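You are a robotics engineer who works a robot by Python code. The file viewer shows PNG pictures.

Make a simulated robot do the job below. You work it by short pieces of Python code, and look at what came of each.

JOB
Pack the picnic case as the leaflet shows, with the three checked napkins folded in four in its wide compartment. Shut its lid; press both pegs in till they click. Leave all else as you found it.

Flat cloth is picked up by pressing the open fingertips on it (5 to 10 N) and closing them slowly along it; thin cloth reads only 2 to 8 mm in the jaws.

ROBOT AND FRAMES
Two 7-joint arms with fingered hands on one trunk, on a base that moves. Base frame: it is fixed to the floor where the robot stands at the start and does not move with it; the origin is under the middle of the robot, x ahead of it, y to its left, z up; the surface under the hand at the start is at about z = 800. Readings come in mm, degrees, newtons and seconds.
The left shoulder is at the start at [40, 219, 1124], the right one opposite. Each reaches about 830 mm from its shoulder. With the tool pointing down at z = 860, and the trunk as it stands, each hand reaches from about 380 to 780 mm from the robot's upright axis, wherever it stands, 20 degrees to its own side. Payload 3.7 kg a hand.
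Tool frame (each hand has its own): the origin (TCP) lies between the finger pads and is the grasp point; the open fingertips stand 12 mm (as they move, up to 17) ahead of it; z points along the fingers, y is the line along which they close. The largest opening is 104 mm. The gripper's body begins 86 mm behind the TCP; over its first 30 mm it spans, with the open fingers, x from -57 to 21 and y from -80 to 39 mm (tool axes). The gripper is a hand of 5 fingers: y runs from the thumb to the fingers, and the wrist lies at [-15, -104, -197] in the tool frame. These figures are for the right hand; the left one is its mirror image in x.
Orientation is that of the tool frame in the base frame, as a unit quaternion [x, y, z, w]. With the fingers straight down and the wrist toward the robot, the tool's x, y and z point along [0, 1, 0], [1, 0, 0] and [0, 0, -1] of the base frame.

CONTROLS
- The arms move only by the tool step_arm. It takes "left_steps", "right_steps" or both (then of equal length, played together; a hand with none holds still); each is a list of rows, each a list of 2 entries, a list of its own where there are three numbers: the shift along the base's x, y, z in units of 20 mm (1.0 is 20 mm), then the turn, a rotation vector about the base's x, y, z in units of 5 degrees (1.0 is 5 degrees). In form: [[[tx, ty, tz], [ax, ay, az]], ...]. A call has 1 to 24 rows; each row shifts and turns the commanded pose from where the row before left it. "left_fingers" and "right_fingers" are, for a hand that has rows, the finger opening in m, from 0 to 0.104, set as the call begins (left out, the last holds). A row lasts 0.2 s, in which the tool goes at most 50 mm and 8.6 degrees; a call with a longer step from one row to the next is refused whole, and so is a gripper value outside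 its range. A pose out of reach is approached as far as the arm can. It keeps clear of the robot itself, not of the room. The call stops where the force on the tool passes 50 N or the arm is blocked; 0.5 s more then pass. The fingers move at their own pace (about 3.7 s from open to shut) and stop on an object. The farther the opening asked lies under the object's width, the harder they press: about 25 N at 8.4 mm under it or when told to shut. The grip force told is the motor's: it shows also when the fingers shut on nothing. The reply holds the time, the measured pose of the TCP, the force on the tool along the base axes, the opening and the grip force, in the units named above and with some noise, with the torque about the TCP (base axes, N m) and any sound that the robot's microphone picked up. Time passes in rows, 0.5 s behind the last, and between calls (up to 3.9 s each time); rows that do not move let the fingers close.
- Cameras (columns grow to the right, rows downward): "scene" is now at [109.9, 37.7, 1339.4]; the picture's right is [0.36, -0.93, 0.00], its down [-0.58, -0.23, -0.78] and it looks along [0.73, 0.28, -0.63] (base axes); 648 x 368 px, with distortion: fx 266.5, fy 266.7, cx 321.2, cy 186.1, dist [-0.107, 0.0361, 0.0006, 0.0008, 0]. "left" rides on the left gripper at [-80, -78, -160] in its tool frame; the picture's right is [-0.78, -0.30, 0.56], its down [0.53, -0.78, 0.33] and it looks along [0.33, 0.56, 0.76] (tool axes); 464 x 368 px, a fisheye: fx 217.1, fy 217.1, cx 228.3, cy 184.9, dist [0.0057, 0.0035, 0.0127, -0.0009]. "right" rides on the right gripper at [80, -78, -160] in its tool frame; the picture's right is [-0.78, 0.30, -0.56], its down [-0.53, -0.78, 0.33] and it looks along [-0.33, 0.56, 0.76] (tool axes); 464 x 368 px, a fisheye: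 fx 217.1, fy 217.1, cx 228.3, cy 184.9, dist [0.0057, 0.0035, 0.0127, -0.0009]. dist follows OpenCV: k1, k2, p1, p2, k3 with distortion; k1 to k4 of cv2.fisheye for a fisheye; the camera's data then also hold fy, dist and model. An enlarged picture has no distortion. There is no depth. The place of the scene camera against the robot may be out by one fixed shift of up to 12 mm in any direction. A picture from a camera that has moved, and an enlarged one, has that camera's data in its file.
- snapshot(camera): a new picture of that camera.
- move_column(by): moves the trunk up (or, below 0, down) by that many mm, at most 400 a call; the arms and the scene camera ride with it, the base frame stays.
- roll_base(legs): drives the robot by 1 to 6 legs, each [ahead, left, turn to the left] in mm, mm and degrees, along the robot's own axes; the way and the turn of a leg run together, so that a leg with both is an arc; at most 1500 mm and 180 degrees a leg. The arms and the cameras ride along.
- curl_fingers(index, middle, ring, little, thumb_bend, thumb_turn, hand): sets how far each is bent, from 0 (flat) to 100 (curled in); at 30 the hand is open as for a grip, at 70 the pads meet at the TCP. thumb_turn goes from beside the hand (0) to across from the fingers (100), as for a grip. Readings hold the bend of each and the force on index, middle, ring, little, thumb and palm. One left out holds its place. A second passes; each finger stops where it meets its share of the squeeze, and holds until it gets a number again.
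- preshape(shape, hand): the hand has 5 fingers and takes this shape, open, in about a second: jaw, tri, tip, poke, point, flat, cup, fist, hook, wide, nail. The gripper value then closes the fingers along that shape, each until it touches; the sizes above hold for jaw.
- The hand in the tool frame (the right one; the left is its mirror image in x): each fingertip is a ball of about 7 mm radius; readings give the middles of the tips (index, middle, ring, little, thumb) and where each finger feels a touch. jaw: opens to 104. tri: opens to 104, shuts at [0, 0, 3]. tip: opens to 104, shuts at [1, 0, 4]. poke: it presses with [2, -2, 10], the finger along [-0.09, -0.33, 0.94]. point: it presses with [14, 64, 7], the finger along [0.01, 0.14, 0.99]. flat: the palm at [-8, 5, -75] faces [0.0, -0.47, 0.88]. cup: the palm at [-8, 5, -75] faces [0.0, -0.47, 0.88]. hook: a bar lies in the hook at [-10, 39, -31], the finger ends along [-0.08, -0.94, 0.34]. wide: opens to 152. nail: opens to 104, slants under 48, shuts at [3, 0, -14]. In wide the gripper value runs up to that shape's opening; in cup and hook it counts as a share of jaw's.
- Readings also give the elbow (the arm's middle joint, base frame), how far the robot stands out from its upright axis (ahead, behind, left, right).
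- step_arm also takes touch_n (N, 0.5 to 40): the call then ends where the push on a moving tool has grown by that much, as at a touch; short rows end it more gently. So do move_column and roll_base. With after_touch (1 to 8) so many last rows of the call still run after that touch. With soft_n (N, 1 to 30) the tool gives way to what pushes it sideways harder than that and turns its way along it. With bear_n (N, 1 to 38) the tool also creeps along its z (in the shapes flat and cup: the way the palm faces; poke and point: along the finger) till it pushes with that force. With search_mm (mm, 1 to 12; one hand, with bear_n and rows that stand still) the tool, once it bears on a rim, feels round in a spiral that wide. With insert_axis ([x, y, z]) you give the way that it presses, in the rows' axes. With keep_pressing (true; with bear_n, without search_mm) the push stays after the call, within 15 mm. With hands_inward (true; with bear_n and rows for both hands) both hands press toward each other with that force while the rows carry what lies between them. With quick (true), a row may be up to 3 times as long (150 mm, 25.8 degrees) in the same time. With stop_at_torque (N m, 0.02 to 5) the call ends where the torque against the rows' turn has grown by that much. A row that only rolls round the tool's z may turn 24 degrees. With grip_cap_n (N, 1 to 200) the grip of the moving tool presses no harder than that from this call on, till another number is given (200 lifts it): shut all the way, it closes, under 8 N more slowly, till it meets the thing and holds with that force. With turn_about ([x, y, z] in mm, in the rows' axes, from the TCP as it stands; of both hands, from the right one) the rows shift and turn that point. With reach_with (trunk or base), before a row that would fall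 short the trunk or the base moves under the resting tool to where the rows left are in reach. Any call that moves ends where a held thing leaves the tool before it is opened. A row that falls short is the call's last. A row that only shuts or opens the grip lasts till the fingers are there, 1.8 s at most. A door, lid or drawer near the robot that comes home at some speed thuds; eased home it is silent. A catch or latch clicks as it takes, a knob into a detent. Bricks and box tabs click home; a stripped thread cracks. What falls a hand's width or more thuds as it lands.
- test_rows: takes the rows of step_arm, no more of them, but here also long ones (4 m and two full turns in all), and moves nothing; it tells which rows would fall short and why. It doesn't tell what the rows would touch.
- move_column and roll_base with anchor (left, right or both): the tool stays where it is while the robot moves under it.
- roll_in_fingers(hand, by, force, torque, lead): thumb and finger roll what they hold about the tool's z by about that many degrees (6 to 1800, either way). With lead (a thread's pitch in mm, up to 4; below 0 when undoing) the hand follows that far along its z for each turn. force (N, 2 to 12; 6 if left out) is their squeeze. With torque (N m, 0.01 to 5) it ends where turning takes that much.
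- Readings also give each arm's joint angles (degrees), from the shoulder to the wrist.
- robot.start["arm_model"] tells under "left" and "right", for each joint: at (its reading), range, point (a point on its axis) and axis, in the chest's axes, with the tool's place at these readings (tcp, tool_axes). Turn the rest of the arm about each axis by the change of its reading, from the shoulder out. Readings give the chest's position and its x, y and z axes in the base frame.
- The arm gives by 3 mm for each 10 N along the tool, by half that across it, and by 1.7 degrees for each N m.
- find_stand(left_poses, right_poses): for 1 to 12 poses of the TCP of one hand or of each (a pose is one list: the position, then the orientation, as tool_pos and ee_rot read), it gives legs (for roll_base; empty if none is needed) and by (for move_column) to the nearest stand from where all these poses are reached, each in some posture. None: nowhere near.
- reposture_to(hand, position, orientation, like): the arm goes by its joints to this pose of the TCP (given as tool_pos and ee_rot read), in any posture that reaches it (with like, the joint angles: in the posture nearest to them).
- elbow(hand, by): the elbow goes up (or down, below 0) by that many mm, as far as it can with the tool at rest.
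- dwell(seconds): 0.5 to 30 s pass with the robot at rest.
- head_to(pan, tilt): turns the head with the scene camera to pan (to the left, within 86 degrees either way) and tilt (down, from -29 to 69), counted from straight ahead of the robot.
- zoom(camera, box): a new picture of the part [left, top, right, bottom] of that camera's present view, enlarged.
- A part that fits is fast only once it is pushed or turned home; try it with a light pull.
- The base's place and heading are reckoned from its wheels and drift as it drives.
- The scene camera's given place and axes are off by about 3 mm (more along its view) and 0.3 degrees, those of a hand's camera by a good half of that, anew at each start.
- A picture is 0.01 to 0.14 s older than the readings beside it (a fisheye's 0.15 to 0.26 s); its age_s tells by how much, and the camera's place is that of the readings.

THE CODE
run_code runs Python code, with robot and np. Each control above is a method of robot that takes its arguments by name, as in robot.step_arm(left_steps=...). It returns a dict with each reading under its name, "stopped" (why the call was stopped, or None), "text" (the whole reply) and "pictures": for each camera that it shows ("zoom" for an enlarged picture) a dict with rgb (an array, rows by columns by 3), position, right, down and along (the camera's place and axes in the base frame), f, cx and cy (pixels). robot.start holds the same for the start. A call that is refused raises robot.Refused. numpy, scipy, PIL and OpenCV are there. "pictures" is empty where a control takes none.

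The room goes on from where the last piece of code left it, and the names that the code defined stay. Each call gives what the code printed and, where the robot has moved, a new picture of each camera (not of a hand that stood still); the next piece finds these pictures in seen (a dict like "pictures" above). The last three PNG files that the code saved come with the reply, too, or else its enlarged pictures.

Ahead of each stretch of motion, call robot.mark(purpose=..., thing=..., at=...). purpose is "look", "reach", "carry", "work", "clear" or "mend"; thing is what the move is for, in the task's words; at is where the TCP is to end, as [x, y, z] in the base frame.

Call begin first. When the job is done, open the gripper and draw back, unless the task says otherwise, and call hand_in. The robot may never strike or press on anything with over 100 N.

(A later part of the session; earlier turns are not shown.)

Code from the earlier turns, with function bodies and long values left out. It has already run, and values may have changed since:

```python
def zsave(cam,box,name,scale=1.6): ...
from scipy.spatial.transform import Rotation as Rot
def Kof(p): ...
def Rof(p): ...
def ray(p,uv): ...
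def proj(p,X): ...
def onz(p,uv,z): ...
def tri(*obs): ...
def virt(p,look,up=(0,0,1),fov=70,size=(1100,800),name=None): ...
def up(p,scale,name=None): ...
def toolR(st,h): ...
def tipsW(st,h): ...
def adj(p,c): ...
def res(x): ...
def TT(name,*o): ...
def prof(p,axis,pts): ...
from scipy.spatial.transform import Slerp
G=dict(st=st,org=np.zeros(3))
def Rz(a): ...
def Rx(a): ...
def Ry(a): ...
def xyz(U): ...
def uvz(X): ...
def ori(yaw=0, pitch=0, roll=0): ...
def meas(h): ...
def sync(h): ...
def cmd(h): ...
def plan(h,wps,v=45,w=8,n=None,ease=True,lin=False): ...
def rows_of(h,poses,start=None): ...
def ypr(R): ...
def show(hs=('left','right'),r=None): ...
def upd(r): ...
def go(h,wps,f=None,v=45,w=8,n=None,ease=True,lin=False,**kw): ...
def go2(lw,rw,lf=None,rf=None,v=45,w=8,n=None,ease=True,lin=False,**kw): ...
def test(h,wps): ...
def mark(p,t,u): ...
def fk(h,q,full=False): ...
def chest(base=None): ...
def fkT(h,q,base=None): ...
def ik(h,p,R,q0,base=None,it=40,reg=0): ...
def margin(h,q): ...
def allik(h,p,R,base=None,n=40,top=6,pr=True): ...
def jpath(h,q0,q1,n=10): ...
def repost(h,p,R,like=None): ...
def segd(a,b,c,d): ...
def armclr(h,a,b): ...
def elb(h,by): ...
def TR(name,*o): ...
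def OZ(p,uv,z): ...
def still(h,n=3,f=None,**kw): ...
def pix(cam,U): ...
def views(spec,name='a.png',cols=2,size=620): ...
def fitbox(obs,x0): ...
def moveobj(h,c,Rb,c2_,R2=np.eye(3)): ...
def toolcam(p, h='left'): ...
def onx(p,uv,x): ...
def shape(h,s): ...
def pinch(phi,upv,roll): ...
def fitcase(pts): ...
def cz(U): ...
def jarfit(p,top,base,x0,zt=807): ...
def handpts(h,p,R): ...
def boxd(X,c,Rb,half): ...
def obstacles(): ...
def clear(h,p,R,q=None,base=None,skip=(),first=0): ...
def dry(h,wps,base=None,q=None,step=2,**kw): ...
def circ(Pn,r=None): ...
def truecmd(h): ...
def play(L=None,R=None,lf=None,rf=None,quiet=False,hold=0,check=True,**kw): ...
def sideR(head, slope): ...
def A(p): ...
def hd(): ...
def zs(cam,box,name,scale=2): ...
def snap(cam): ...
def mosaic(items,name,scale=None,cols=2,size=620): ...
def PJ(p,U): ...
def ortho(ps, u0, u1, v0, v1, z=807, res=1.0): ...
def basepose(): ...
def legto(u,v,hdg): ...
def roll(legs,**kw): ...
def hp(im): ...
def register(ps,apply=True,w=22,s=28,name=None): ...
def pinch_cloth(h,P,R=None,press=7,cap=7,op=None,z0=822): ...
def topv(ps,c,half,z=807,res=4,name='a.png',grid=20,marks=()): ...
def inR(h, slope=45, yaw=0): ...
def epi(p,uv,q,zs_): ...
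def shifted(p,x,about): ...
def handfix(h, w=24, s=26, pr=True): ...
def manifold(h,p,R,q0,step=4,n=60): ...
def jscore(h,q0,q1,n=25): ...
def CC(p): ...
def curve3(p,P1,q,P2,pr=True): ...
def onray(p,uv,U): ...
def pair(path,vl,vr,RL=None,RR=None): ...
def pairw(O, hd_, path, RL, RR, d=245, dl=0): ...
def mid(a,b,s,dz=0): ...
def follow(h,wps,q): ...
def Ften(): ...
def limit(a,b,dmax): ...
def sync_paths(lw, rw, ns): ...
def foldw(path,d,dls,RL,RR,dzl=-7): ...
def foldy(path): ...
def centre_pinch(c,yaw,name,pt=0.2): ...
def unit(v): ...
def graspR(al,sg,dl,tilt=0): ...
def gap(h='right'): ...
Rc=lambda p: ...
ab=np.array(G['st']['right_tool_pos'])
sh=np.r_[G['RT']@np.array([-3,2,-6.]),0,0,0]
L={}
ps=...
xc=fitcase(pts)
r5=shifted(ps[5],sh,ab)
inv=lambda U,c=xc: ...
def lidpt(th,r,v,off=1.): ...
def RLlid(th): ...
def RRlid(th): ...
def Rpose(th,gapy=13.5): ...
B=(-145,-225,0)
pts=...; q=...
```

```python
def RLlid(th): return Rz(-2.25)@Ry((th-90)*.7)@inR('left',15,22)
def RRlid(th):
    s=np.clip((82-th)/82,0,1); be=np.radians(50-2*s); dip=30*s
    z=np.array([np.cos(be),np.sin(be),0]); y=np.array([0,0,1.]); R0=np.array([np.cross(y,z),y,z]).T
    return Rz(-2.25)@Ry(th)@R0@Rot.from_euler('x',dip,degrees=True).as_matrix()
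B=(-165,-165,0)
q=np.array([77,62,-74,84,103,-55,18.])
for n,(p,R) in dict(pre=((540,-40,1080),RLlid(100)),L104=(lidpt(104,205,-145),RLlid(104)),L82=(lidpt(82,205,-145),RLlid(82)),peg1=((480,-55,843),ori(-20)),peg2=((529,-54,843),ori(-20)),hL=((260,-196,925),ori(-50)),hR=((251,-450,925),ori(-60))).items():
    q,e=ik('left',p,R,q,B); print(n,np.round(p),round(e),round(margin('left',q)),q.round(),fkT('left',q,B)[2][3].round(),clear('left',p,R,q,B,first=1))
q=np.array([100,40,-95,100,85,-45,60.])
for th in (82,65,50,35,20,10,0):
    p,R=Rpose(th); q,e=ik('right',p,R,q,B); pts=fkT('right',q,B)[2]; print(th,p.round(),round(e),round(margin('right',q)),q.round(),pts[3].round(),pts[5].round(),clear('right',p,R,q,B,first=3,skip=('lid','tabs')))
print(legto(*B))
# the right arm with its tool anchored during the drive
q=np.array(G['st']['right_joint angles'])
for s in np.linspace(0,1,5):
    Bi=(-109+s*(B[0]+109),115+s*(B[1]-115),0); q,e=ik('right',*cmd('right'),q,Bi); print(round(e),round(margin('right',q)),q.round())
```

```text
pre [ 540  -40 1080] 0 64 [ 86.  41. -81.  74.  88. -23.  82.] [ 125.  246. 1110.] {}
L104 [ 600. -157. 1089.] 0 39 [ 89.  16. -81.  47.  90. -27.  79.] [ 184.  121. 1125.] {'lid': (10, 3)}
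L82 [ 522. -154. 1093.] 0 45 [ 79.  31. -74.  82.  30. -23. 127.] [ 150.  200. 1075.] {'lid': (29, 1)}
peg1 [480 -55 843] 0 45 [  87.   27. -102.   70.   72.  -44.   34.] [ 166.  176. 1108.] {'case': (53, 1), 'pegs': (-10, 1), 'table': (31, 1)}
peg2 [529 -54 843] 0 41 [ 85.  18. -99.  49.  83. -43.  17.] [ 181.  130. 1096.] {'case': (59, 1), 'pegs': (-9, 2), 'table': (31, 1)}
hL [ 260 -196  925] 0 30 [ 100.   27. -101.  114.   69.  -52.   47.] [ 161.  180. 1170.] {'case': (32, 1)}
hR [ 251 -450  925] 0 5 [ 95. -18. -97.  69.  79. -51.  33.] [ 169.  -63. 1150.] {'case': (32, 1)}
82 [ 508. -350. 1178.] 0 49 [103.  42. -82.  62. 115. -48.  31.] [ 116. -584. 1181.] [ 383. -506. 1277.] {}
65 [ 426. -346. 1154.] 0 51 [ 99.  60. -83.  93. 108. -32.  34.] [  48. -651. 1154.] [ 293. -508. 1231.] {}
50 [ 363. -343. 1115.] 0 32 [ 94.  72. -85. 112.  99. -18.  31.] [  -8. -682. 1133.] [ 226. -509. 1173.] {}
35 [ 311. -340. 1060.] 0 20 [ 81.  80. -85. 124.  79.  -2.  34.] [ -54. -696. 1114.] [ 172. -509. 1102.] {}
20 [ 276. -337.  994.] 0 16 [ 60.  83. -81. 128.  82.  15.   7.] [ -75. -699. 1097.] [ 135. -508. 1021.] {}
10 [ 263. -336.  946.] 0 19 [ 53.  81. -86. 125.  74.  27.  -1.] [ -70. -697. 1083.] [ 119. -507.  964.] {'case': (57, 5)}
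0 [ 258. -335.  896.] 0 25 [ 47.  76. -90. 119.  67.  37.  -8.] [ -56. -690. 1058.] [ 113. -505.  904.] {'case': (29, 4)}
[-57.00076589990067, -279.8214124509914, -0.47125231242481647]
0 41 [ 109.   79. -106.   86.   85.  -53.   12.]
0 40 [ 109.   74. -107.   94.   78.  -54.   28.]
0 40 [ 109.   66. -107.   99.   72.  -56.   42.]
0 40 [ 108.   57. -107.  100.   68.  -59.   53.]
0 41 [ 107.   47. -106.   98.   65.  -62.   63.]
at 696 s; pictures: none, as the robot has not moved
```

```python
mark('reach','picnic case: its lid',cmd('right')[0])
roll([legto(-165,-178,0)],anchor='right')
upd(robot.head_to(pan=-6,tilt=42))
pz=[zs('scene',[0,60,330,368],None),zs('scene',[200,60,530,368],None)]
x=register(pz,apply=False,name='a.png'); show()
```

```text
base [-161.7 -182.4   -0. ] [620.0, 360.0, 560.0, 500.0]
n 13 shift [6.49, -6.38, 0.53] res [1.  0.5 1.  2.1 0.3 0.9 2.  2.4 3.4 2.9 3.7 1.4 1.3] raw [[5.5, -1.5], [3.7, -2.1], [3.8, -2.3], [2.5, -3.3], [6.1, -0.5], [7.9, -0.2], [7.9, -1.5], [6.2, 1.6], [7.5, 0.2], [2.2, -4.0], [2.5, -4.8], [8.2, -1.6], [4.1, -2.6]]
L [398.6 102.8 938.6] ypr [ -6.   -4.5 -29.8] d [ 0.1 -0.   0. ] F [ 0.9 -0.2 -0.2] Tq [0.03, 0.1, -0.06] op 18.5 grip 0.1 [0.1, 0.1, 0.0, 0.0, 0.0, 0.0] elb [  39.  311. 1095.] q [77, 63, -74, 84, 103, -54, 18]
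R [ 421.7 -384.3  975. ] ypr [-2.7  3.5  0. ] d [ 0.  -0.2  0.1] F [-0.9 -0.3 -0.5] Tq [0.03, -0.17, 0.02] op 25.2 grip 0.0 [0.0, 0.0, 0.0, 0.1, 0.0, 0.1] elb [ 108. -614. 1187.] q [106, 46, -105, 100, 64, -64, 65]
at 704 s; pictures: scene, left, a.png
```

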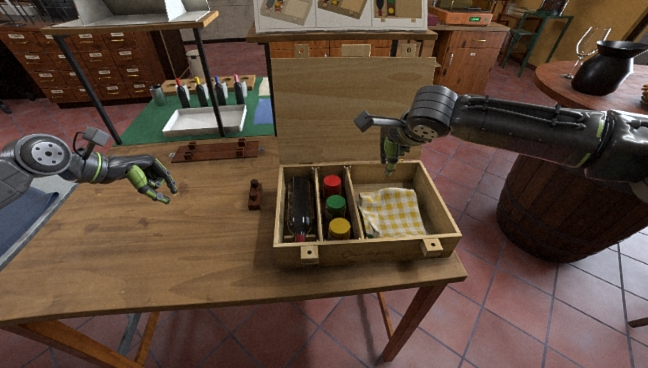

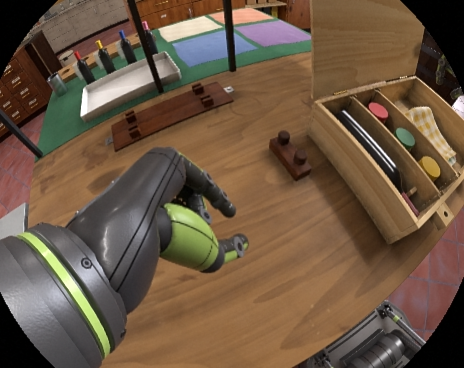

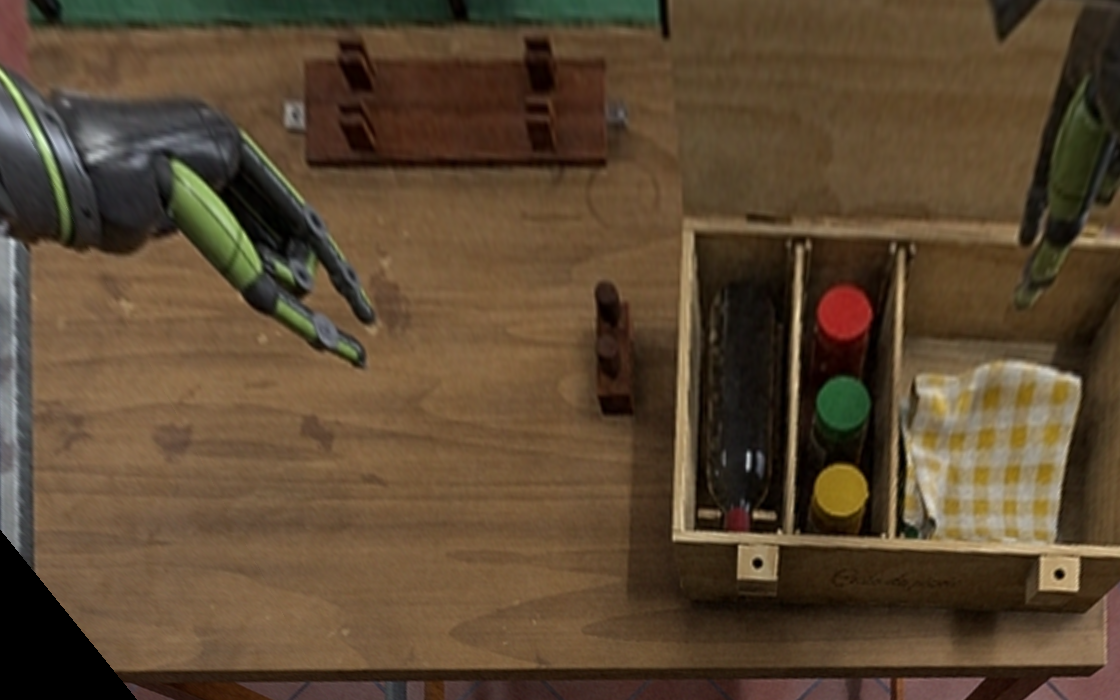

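```python
x=register(pz,apply=True); sync('left'); sync('right'); show()
fl=handfix('left'); fx=handfix('right')
ps=views([('scene',cz((256,-160,880)),30),('scene',cz((256,-490,880)),30),('scene',cz((525,-150,890)),30),('scene',cz((592,-170,1150)),36),('scene',cz((592,-330,1160)),36),('left',cz((560,-150,1000)),70)],'a.png',cols=3,size=620)
```

```text
n 13 shift [6.49, -6.38, 0.53] res [1.  0.5 1.  2.1 0.3 0.9 2.  2.4 3.4 2.9 3.7 1.4 1.3] raw [[5.5, -1.5], [3.7, -2.1], [3.8, -2.3], [2.5, -3.3], [6.1, -0.5], [7.9, -0.2], [7.9, -1.5], [6.2, 1.6], [7.5, 0.2], [2.2, -4.0], [2.5, -4.8], [8.2, -1.6], [4.1, -2.6]]
L [393.1 105.6 938.6] ypr [ -6.5  -4.5 -29.8] d [0. 0. 0.] F [ 0.9 -0.2 -0.2] Tq [0.03, 0.1, -0.06] op 18.5 grip 0.1 [0.1, 0.1, 0.0, 0.0, 0.0, 0.0] elb [  36.  317. 1095.] q [77, 63, -74, 84, 103, -54, 18]
R [ 411.7 -381.7  975. ] ypr [-3.3  3.5  0. ] d [0. 0. 0.] F [-0.9 -0.3 -0.5] Tq [0.03, -0.17, 0.02] op 25.2 grip 0.0 [0.0, 0.0, 0.0, 0.1, 0.0, 0.1] elb [  95. -608. 1187.] q [106, 46, -105, 100, 64, -64, 65]
left marks 6 shift [ 0.9 -0.9  3.5] turn [ 0.1 -0.2  0.5] res [ 0.7  0.5  3.6  0.6  0.4 12.6]
right marks 3 shift [ 0.9  1.8 -1.6] turn [-1.1 -0.3  0.3] res [0.6 0.3 2.2]
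at 704 s; pictures: a.png
```

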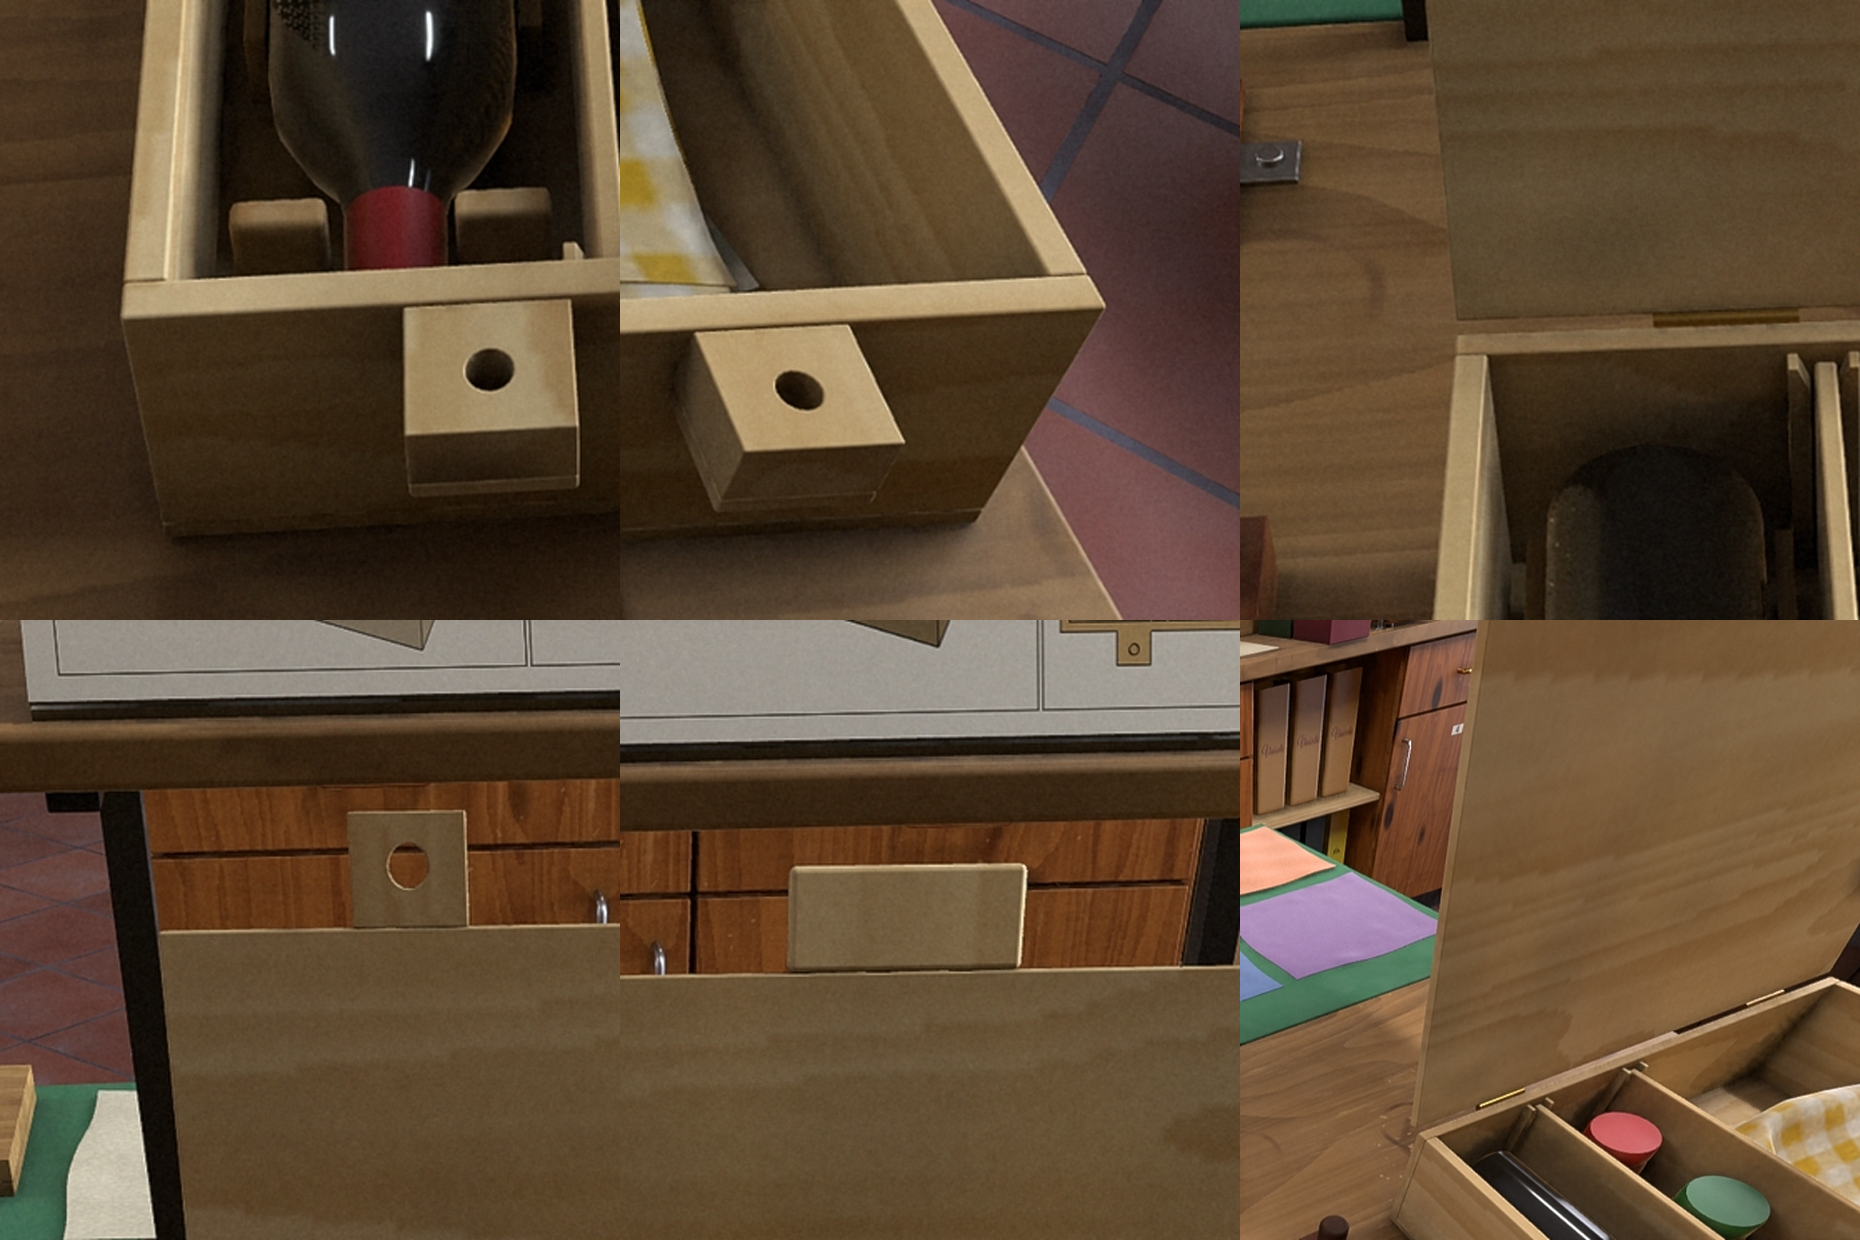

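```python
pts={'FL':OZ(ps[0],(121,318),888),'hL':OZ(ps[0],(489,369),888),'hR':OZ(ps[1],(799,390),888),'FR':OZ(ps[1],(1105,308),888),'BL':OZ(ps[2],(1457,337),888)}
print({k:v.round(1) for k,v in pts.items()}); xc=fitcase(pts); G['case']=xc
pl_=shifted(ps[5],*fl)
TR('BL',(ps[2],(1457,337)),(pl_,(1420,1134)))
TR('lid low',(ps[2],(1458,320)),(pl_,(1421,1124)))
TR('hinge end',(ps[2],(1653,320)),(pl_,(1477,1106)))
print('model',lidpt(103.6,0,-126,-2),lidpt(103.6,272.6,-126,-2),PJ(ps[3],lidpt(103.6,272.6,-126,-2)),'seen (160,934)')
print(PJ(ps[4],lidpt(103.6,300,-290,-1)),PJ(ps[4],lidpt(103.6,300,-358,-1)),'seen (789,869),(1026,866)')
for r in (100,200): print(PJ(pl_,lidpt(103.6,r,-126,-2)),PJ(pl_,lidpt(103.6,r,-126,4)))
```

```text
{'FL': array([ 272.9, -120.4,  888. ]), 'hL': array([ 253.1, -192.3,  888. ]), 'hR': array([ 241.3, -447.8,  888. ]), 'FR': array([ 254.1, -521. ,  888. ]), 'BL': array([ 543.3, -132.4,  888. ])}
case [22.9 16.7 -2.7] res [-0.1 -0.8  0.4 -0.   0.6  1.3  0.8  1.1 -1.6 -1.6]
BL [ 544.5 -132.3  887. ] [0.1 0.1]
lid low [ 546.9 -133.2  892. ] [0.9 0.9]
hinge end [ 547.7 -185.5  886.7] [0.5 0.5]
model [ 542.5 -134.   890.5] [ 606.5 -137.  1155.4] [160.6 929.5] seen (160,934)
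[788.5 863.5] [1023.4  860. ] seen (789,869),(1026,866)
[1453.9  954. ] [1446.3  952.9]
[1503.   650.8] [1491.8  655.4]
at 704 s; pictures: none, as the robot has not moved
```

```python
def lidpt(th,r,v,off=1.):
    t=np.radians(th); return cz((529.5-r*np.cos(t)+off*np.sin(t),v,889.5+r*np.sin(t)+off*np.cos(t)))
def RLlid(th): return Rz(G['case'][2])@Ry((th-90)*.7)@inR('left',15,22)
eL=np.array([0,0,3.]); eR=np.array([0,0,-5.])
TH0=104.8
gl=lidpt(TH0,205,-143)-eL-3.5*RLlid(TH0)[:,2]; Rl=RLlid(TH0)
pr82,Rr82=Rpose(82); pr82=pr82-eR
lw=[((480,20,1020),Ry(6)@inR('left',35,10)),(gl+Rz(G['case'][2])@[-4,50,8],Rl)]
rw=[((435,-395,1100),inR('right',65,4)),(pr82-55*Rr82[:,2],Rr82)]
dry('left',lw,step=3); dry('right',rw,step=3)
mark('reach','picnic case lid: its left edge and its handle',gl)
go2(lw,rw,lf=32,rf=30,v=30,w=7,hold=2)
ps=views([('scene',gl+[0,30,0],34),('left',gl+[0,10,0],70)],'a.png',cols=2,size=800)
```

```text
[401.  98. 948.] e 0 m 60 {}
[ 460.   40. 1004.] e 0 m 62 {}
[ 539.  -40. 1061.] e 0 m 62 {}
[ 596. -100. 1094.] e 0 m 48 {'lid': (20, 0)}
[ 413. -385.  992.] e 0 m 44 {}
[ 436. -395. 1102.] e 0 m 54 {}
[ 487. -392. 1205.] e 0 m 48 {}
[ 495. -390. 1217.] e 0 m 47 {}
L [ 595.8  -99.7 1093.6] ypr [ 45.2 -27.1 -68.8] d [0.  0.7 0. ] F [ 0.4  0.2 -0.4] Tq [-0.03, -0.02, -0.05] op 31.0 grip 0.0 [0.1, 0.0, 0.0, 0.0, 0.0, 0.0] elb [ 171.  159. 1115.] q [87, 25, -73, 52, 92, -32, 71]
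R [ 495.7 -391.9 1216.9] ypr [ 7.1 12.4 49.3] d [ 0.4 -1.5 -0.1] F [-1.3 -0.5  1. ] Tq [-0.11, -0.03, -0.07] op 29.5 grip 0.1 [0.1, 0.0, 0.1, 0.1, 0.1, 0.1] elb [ 105. -596. 1194.] q [105, 43, -77, 58, 115, -56, 29]
at 708 s; pictures: scene, right, left, a.png
```

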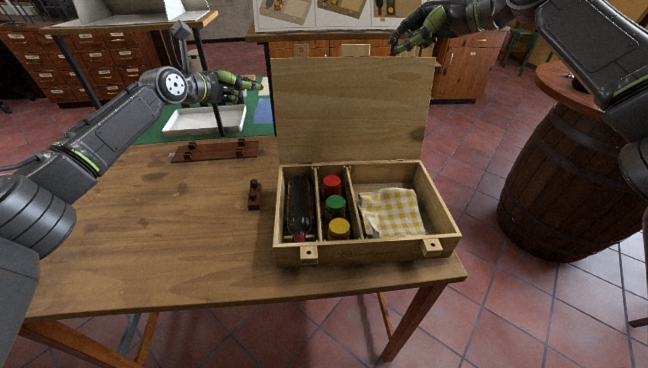

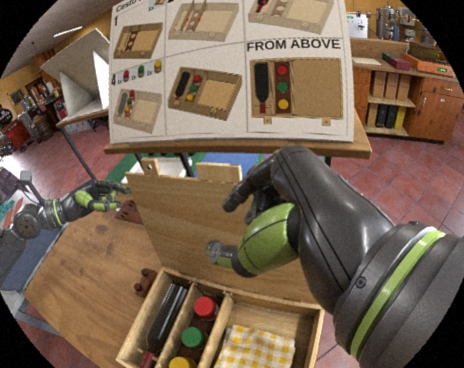

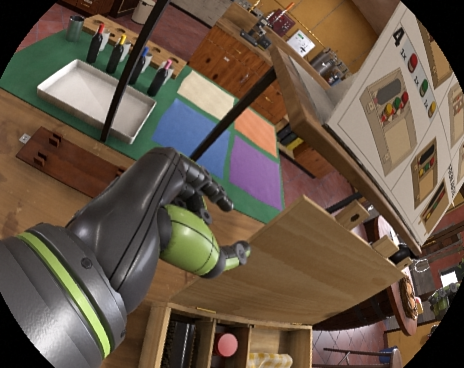

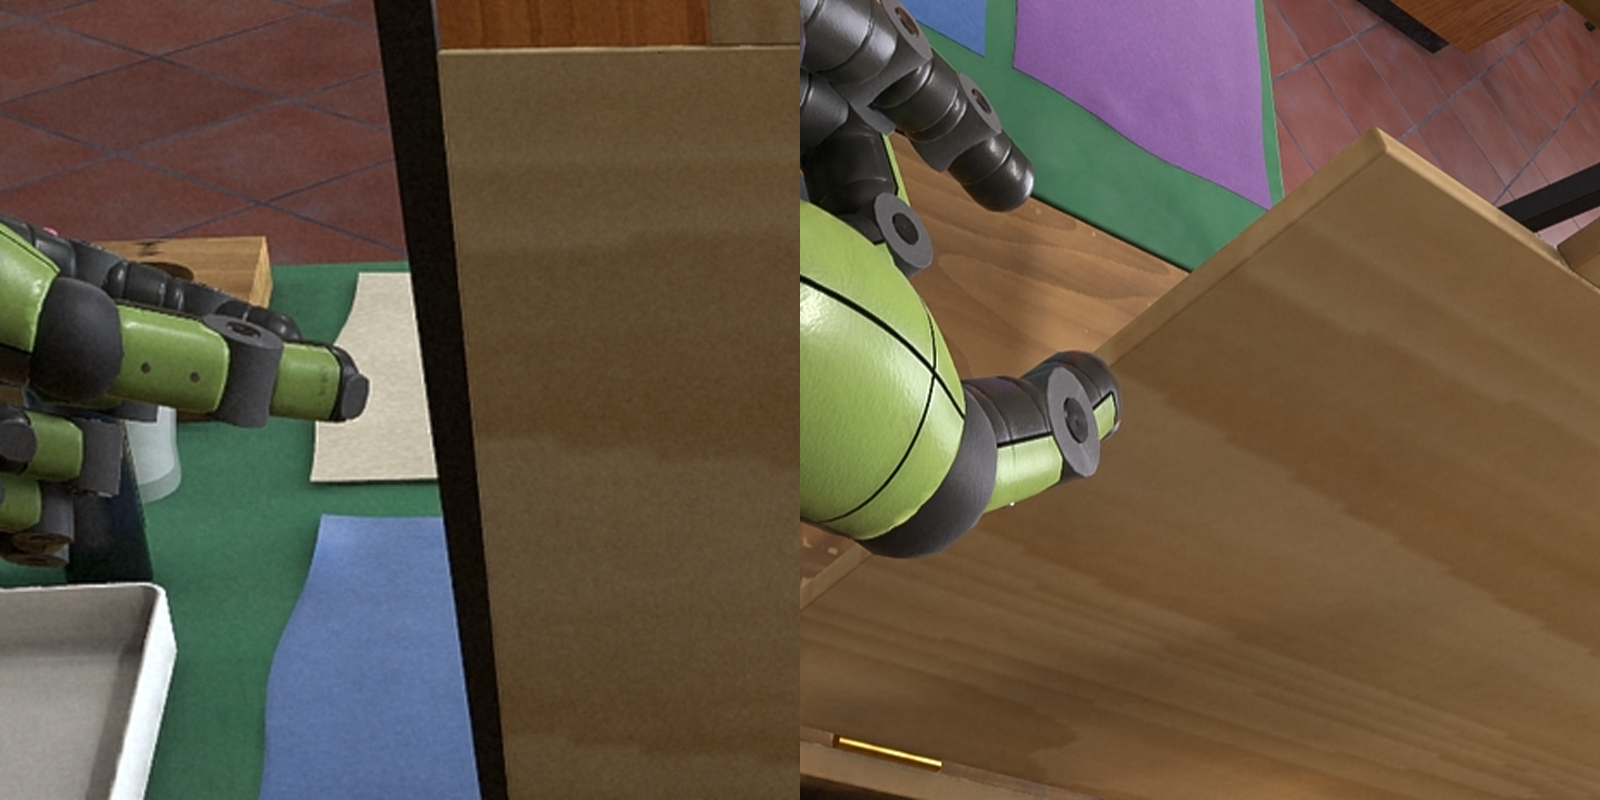

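```python
pl_=shifted(ps[1],np.r_[G['RT']@eL,0,0,0],np.array(G['st']['left_tool_pos']))
Ci=TR('corner in',(ps[0],(441,54)),(pl_,(1388,149))); Co=TR('corner out',(ps[0],(439,48)),(pl_,(1377,127)))
T_=TR('th',(ps[0],(335,383)),(pl_,(1083,392))); I_=TR('idx',(ps[0],(268,345)),(pl_,(1003,182)))
m=meas('left'); print([(m[0]+eL+m[1]@np.array(G['st']['left_fingertips'][i])).round(1) for i in (0,4)])
print('model',lidpt(TH0,272.6,-126,-2),lidpt(TH0,205,-126,1))
e=curve3(pl_,[(1300,220),(1200,300),(1130,360)],ps[0],[(441,54),(470,400),(503,800)])
```

```text
corner in [ 612.4 -136.2 1152.1] [0.6 0.6]
corner out [ 617.3 -135.5 1151.5] [0.9 0.9]
th [ 574.1 -109.3 1100.6] [0.5 0.5]
idx [ 612.6  -91.8 1095.1] [0.9 0.9]
[array([ 619. ,  -95.2, 1092. ]), array([ 574.6, -110.1, 1099.6])]
model [ 613.5 -137.3 1153.6] [ 599.2 -136.7 1087.4]
   (1300, 220) [ 606.8 -135.9 1131. ] 0.0 
   (1200, 300) [ 599.8 -135.2 1105.3] 0.1 
   (1130, 360) [ 593.5 -134.8 1084.8] 0.1
at 708 s; pictures: none, as the robot has not moved
```

```python
p0=cmd('left')[0]; tgt=p0+np.array([598,-156,1090])-np.array([595,-101.5,1097])
go('left',[(tgt,Rl)],v=12,touch_n=None) if False else go('left',[(tgt,Rl)],v=12)
offL=tgt-lidpt(TH0,207,-146)
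print(offL)
mark('work','picnic case lid: tip it forward',lidpt(82,207,-146)+offL)
path=[(lidpt(t,207,-146)+offL,RLlid(t)) for t in (104.6,104.2,103.4,102,100.2,98.2,96.5,95.5)]
play(path,None,lf=14,touch_n=6,hold=2)
ps=views([('scene',cz((400,-325,950)),150),('left',lidpt(96,207,-146),70)],'a.png',cols=2,size=800)
```

```text
L [ 599.4 -154.7 1087. ] ypr [ 45.2 -27.1 -68.8] d [0.6 0.1 0.4] F [ 0.3  0.3 -0.4] Tq [-0.05, -0.01, -0.06] op 31.0 grip 0.1 [0.0, 0.0, 0.0, 0.0, 0.0, 0.0] elb [ 181.  125. 1121.] q [88, 19, -78, 49, 88, -28, 78]
[ 0.1  1.8 -2.8]
L [ 566.5 -153.1 1092.8] ypr [ 31.5 -12.8 -73.2] d [0.6 0.2 0.2] F [ 1.2  0.2 -0.8] Tq [-0.05, -0.04, -0.08] op 14.2 grip 0.0 [0.6, 0.0, 0.1, 0.0, 0.0, 0.0] elb [ 166.  169. 1115.] q [87, 27, -81, 67, 67, -22, 101]
at 712 s; pictures: scene, left, a.png
```

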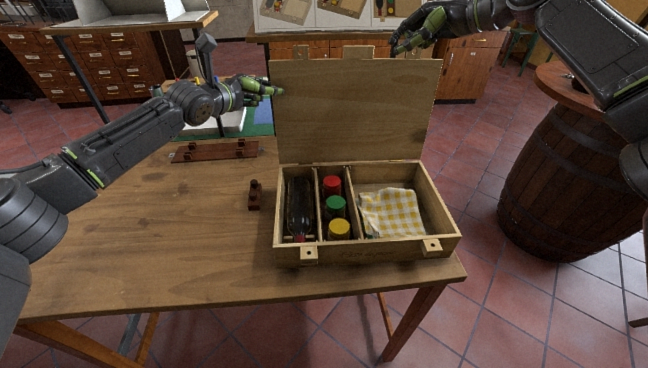

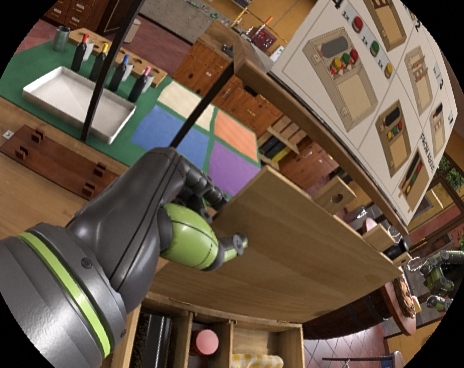

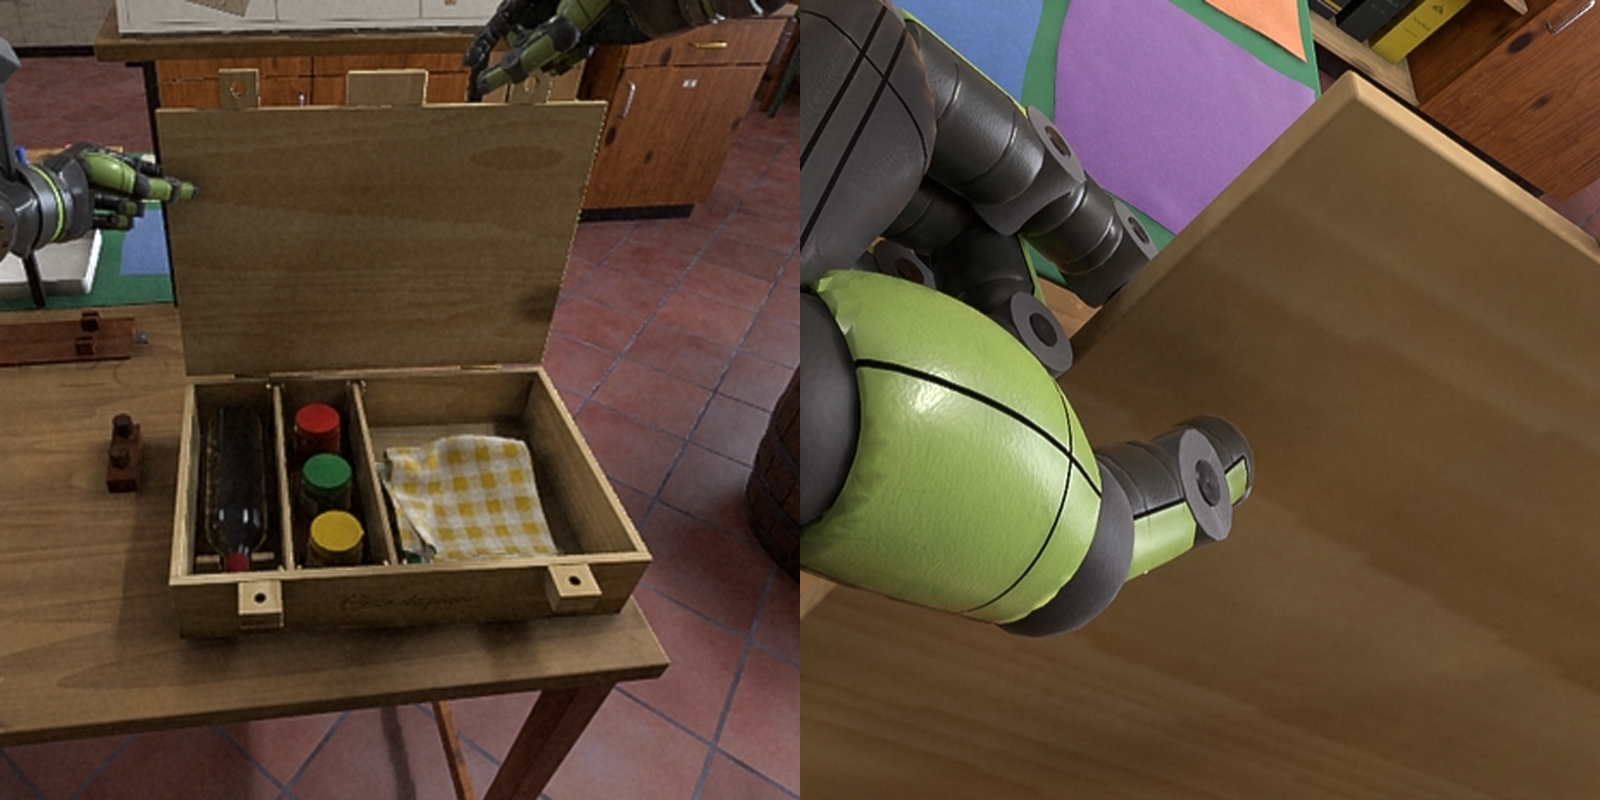

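```python
go('left',[(lidpt(t,207,-146)+offL,RLlid(t)) for t in (89,82.5)],v=9,hold=2)
H=lidpt(82,287,-345)
ps=views([('scene',H+[0,-15,15],40),('right',H+[0,0,10],70)],'a.png',cols=2,size=800)
```

```text
L [ 519.  -150.3 1092.9] ypr [ -0.9  20.8 -76. ] d [0.  0.8 0.9] F [ 0.3  0.1 -0.1] Tq [0.0, 0.0, -0.04] op 14.8 grip 0.1 [0.0, 0.0, 0.1, 0.0, 0.0, 0.0] elb [ 144.  201. 1065.] q [75, 33, -69, 84, 34, -24, 120]
at 714 s; pictures: scene, left, a.png
```

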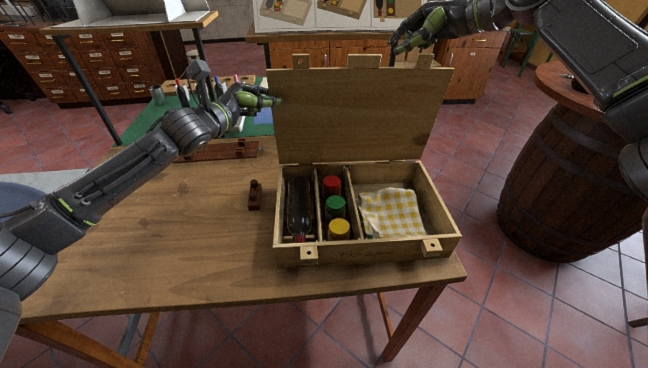

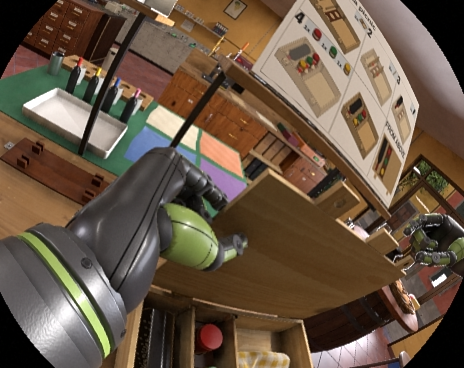

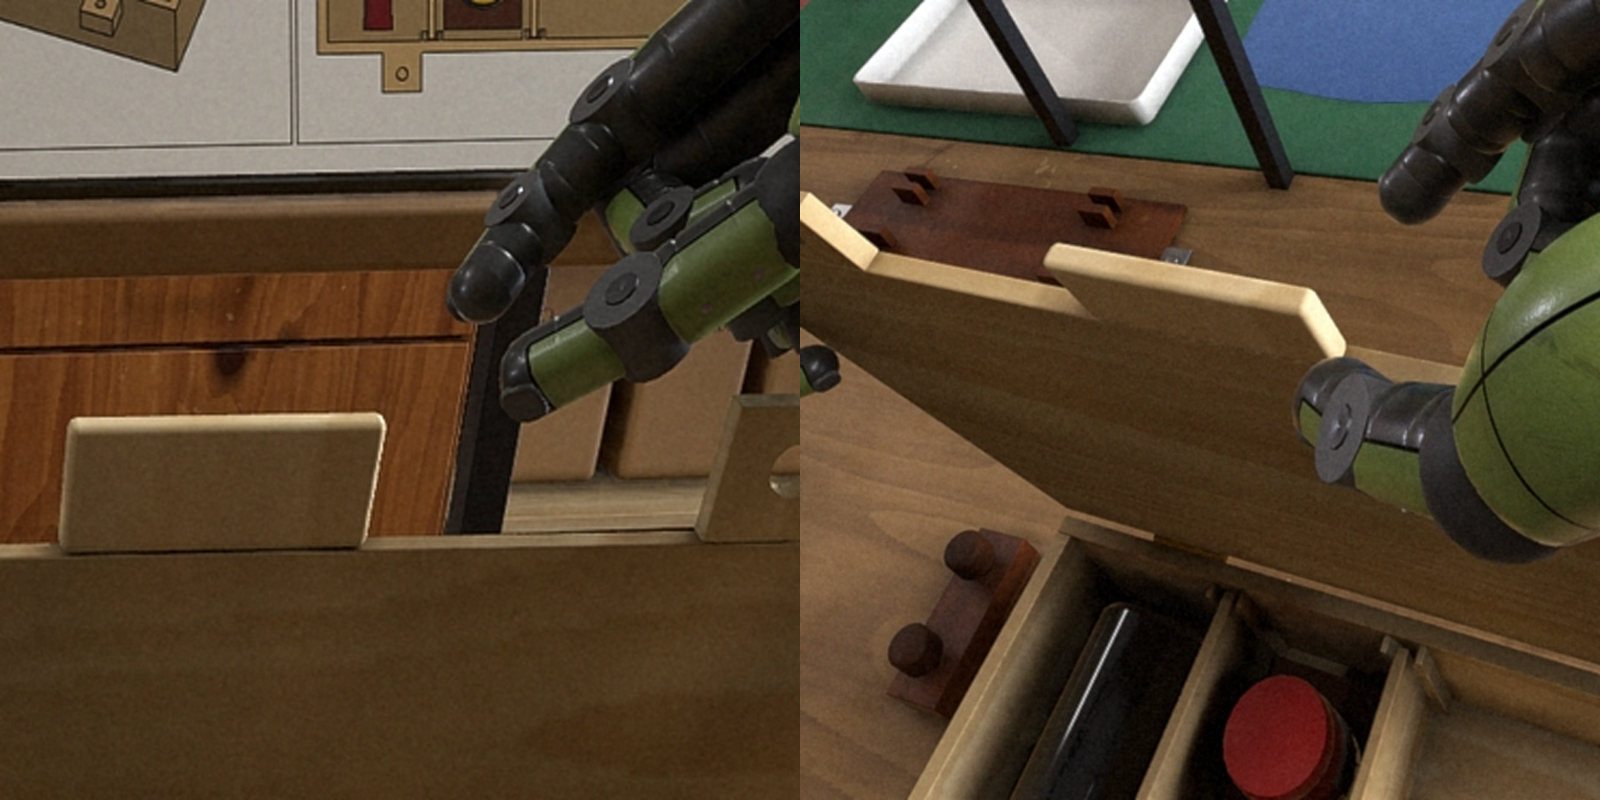

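```python
pr_=shifted(ps[1],np.r_[G['RT']@eR,0,0,0],np.array(G['st']['right_tool_pos']))
HR=TR('handle R top in',(ps[0],(383,425)),(pr_,(1302,310))); HL=TR('handle L top in',(ps[0],(68,430)),(pr_,(1046,262)))
TR('handle R top out',(ps[0],(380,413)),(pr_,(1314,290)))
T_=TR('th',(ps[0],(533,380)),(pr_,(1335,398))); I_=TR('idx',(ps[0],(487,287)),(pr_,(1414,190)))
m=meas('right'); tips=[m[0]+m[1]@np.array(G['st']['right_fingertips'][i]) for i in (0,4)]; print(np.round(tips,1), (I_+T_)/2-np.mean(tips,0))
inv=lambda U:(np.array(U,float)-[G['case'][0],G['case'][1],0])@Rz(G['case'][2])
for X in (HR,HL):
    n=inv(X); d=n-[529.5,0,889.5]; print(n.round(1),'r',np.hypot(d[0],d[2]).round(1),'th',np.degrees(np.arctan2(d[2],-d[0])).round(1))
```

```text
handle R top in [ 503.1 -366.4 1185.3] [1.6 1.6]
handle L top in [ 505.6 -297.4 1185.8] [1.5 1.5]
handle R top out [ 508.2 -367.3 1186.1] [1.3 1.3]
th [ 476.4 -388.  1200.4] [1.7 1.7]
idx [ 521.  -391.2 1207.6] [1.7 1.7]
[[ 517.4 -390.1 1217.4]
 [ 473.9 -389.1 1211.4]] [  3.    0.  -10.4]
[ 497.7 -360.  1185.3] r 297.5 th 83.9
[ 496.9 -290.9 1185.8] r 298.1 th 83.7
at 714 s; pictures: none, as the robot has not moved
```

```python
def eRt(th): s=np.clip(th/84,0,1); return np.array([2,0,-9.])*s+np.array([-1,2,-6.])*(1-s)
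def Rpose(th,gapy=13.5,r=286.5):
    R=RRlid(th); return lidpt(th,r,-340,-8.5)-R@np.array([0,-gapy,3.])-eRt(th),R
pg,Rg=Rpose(83.8); print(pg,cmd('right')[0],(pg-cmd('right')[0])@Rg)
mark('reach','picnic case lid: its handle',pg)
go('right',[(pg,Rg)],v=12,quiet=True)
still('right',3,f=14)
ps=views([('scene',H+[0,-15,0],40),('right',H+[0,0,0],70)],'a.png',cols=2,size=700)
```

```text
[ 507.6 -348.9 1185.8] [ 495.3 -390.4 1217. ] [ 2.3  7.2 52.9]
R [ 507.7 -350.  1185.3] ypr [ 5.   9.5 49.8] d [ 0.2 -1.1 -0.5] F [-1.3 -0.5  0.6] Tq [-0.07, -0.07, -0.07] op 11.2 grip 0.1 [0.0, 0.1, 0.0, 0.1, 0.0, 0.0] elb [ 117. -582. 1188.] q [103, 40, -80, 60, 114, -51, 33]
at 718 s; pictures: scene, right, a.png
```

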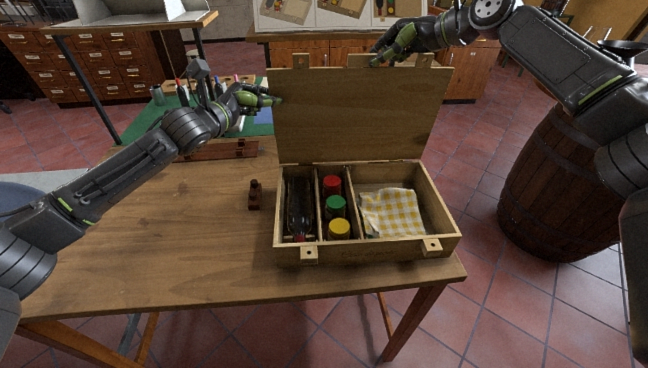

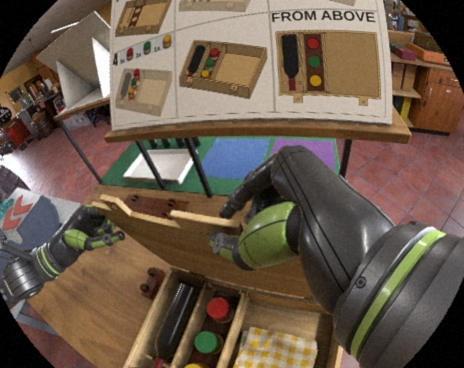

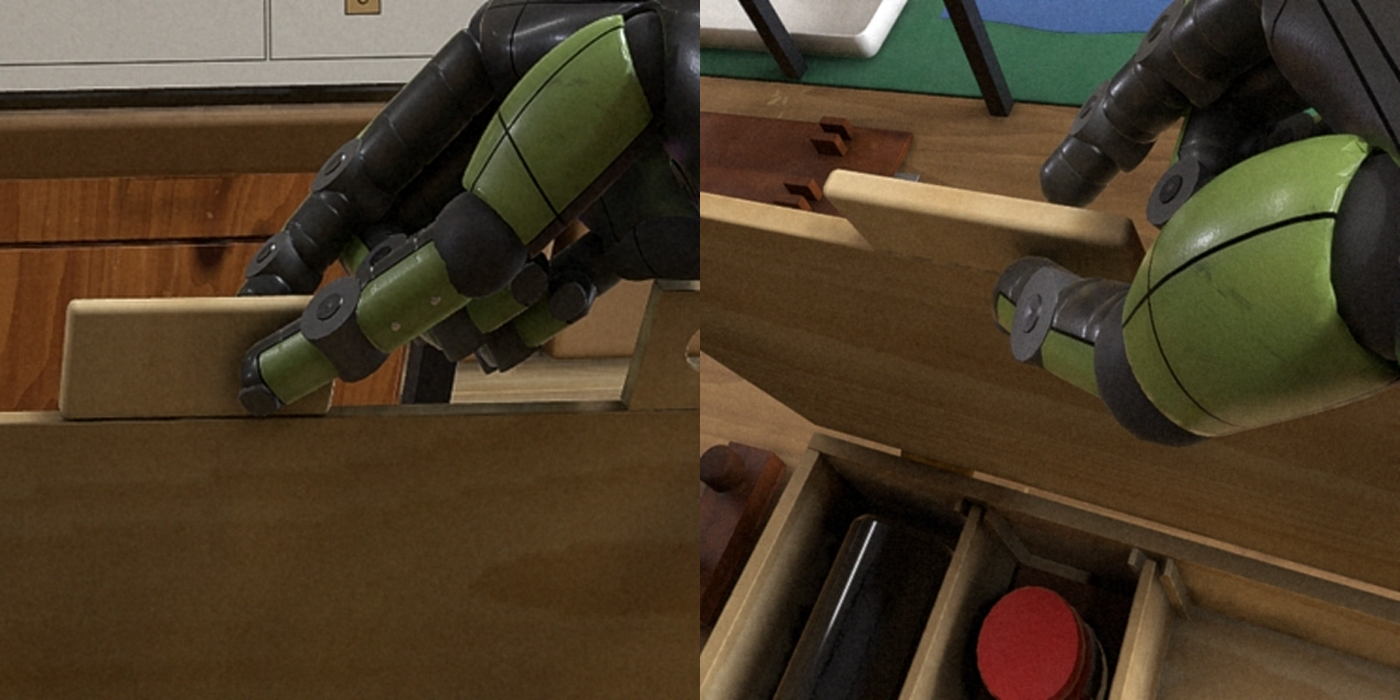

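```python
pl0,Rl0=cmd('left')
mark('clear','picnic case lid: left hand off its edge',pl0+[-4,52,4])
go('left',[(pl0+[-4,52,4],Rl0)],f=30,v=14,quiet=True)
ths=(72,58,44,30,18)
rw=[Rpose(t,r=288) for t in ths]
l1=(np.array([470,0,950.]),ori(-20,0,-22)); l0=cmd('left')
S_=Slerp([0,1],Rot.from_matrix([l0[1],l1[1]]))
lw=[(l0[0]+(l1[0]-l0[0])*np.array([s,s**.6,s**1.3]),S_(s).as_matrix()) for s in (.2,.4,.6,.8,1)]
a,b=sync_paths(lw,rw,[4,4,4,4,4])
mark('work','picnic case lid: lower it by its handle',Rpose(0)[0])
play(a,b,hold=2)
H=lidpt(18,287,-345)
ps=views([('scene',cz((390,-325,920)),130),('right',H,75)],'a.png',cols=2,size=800)
```

```text
L [470.    0.5 950.6] ypr [-20.   -0.2 -22. ] d [0.  0.5 0.6] F [0.8 0.1 0.1] Tq [-0.0, 0.11, -0.06] op 29.2 grip 0.1 [0.1, 0.0, 0.1, 0.1, 0.0, 0.0] elb [ 130.  234. 1132.] q [91, 40, -92, 67, 108, -50, 8]
R [ 266.  -335.4  989. ] ypr [44.7 54.4 13.3] d [ 0.1 -0.6 -0.4] F [-1.9 -1.  -0.7] Tq [-0.14, 0.01, -0.07] op 13.1 grip 0.1 [0.1, 0.0, 0.0, 0.1, 1.8, 0.0] elb [-105. -692. 1024.] q [6, 72, -22, 129, 23, 2, 57]
at 725 s; pictures: scene, right, left, a.png
```

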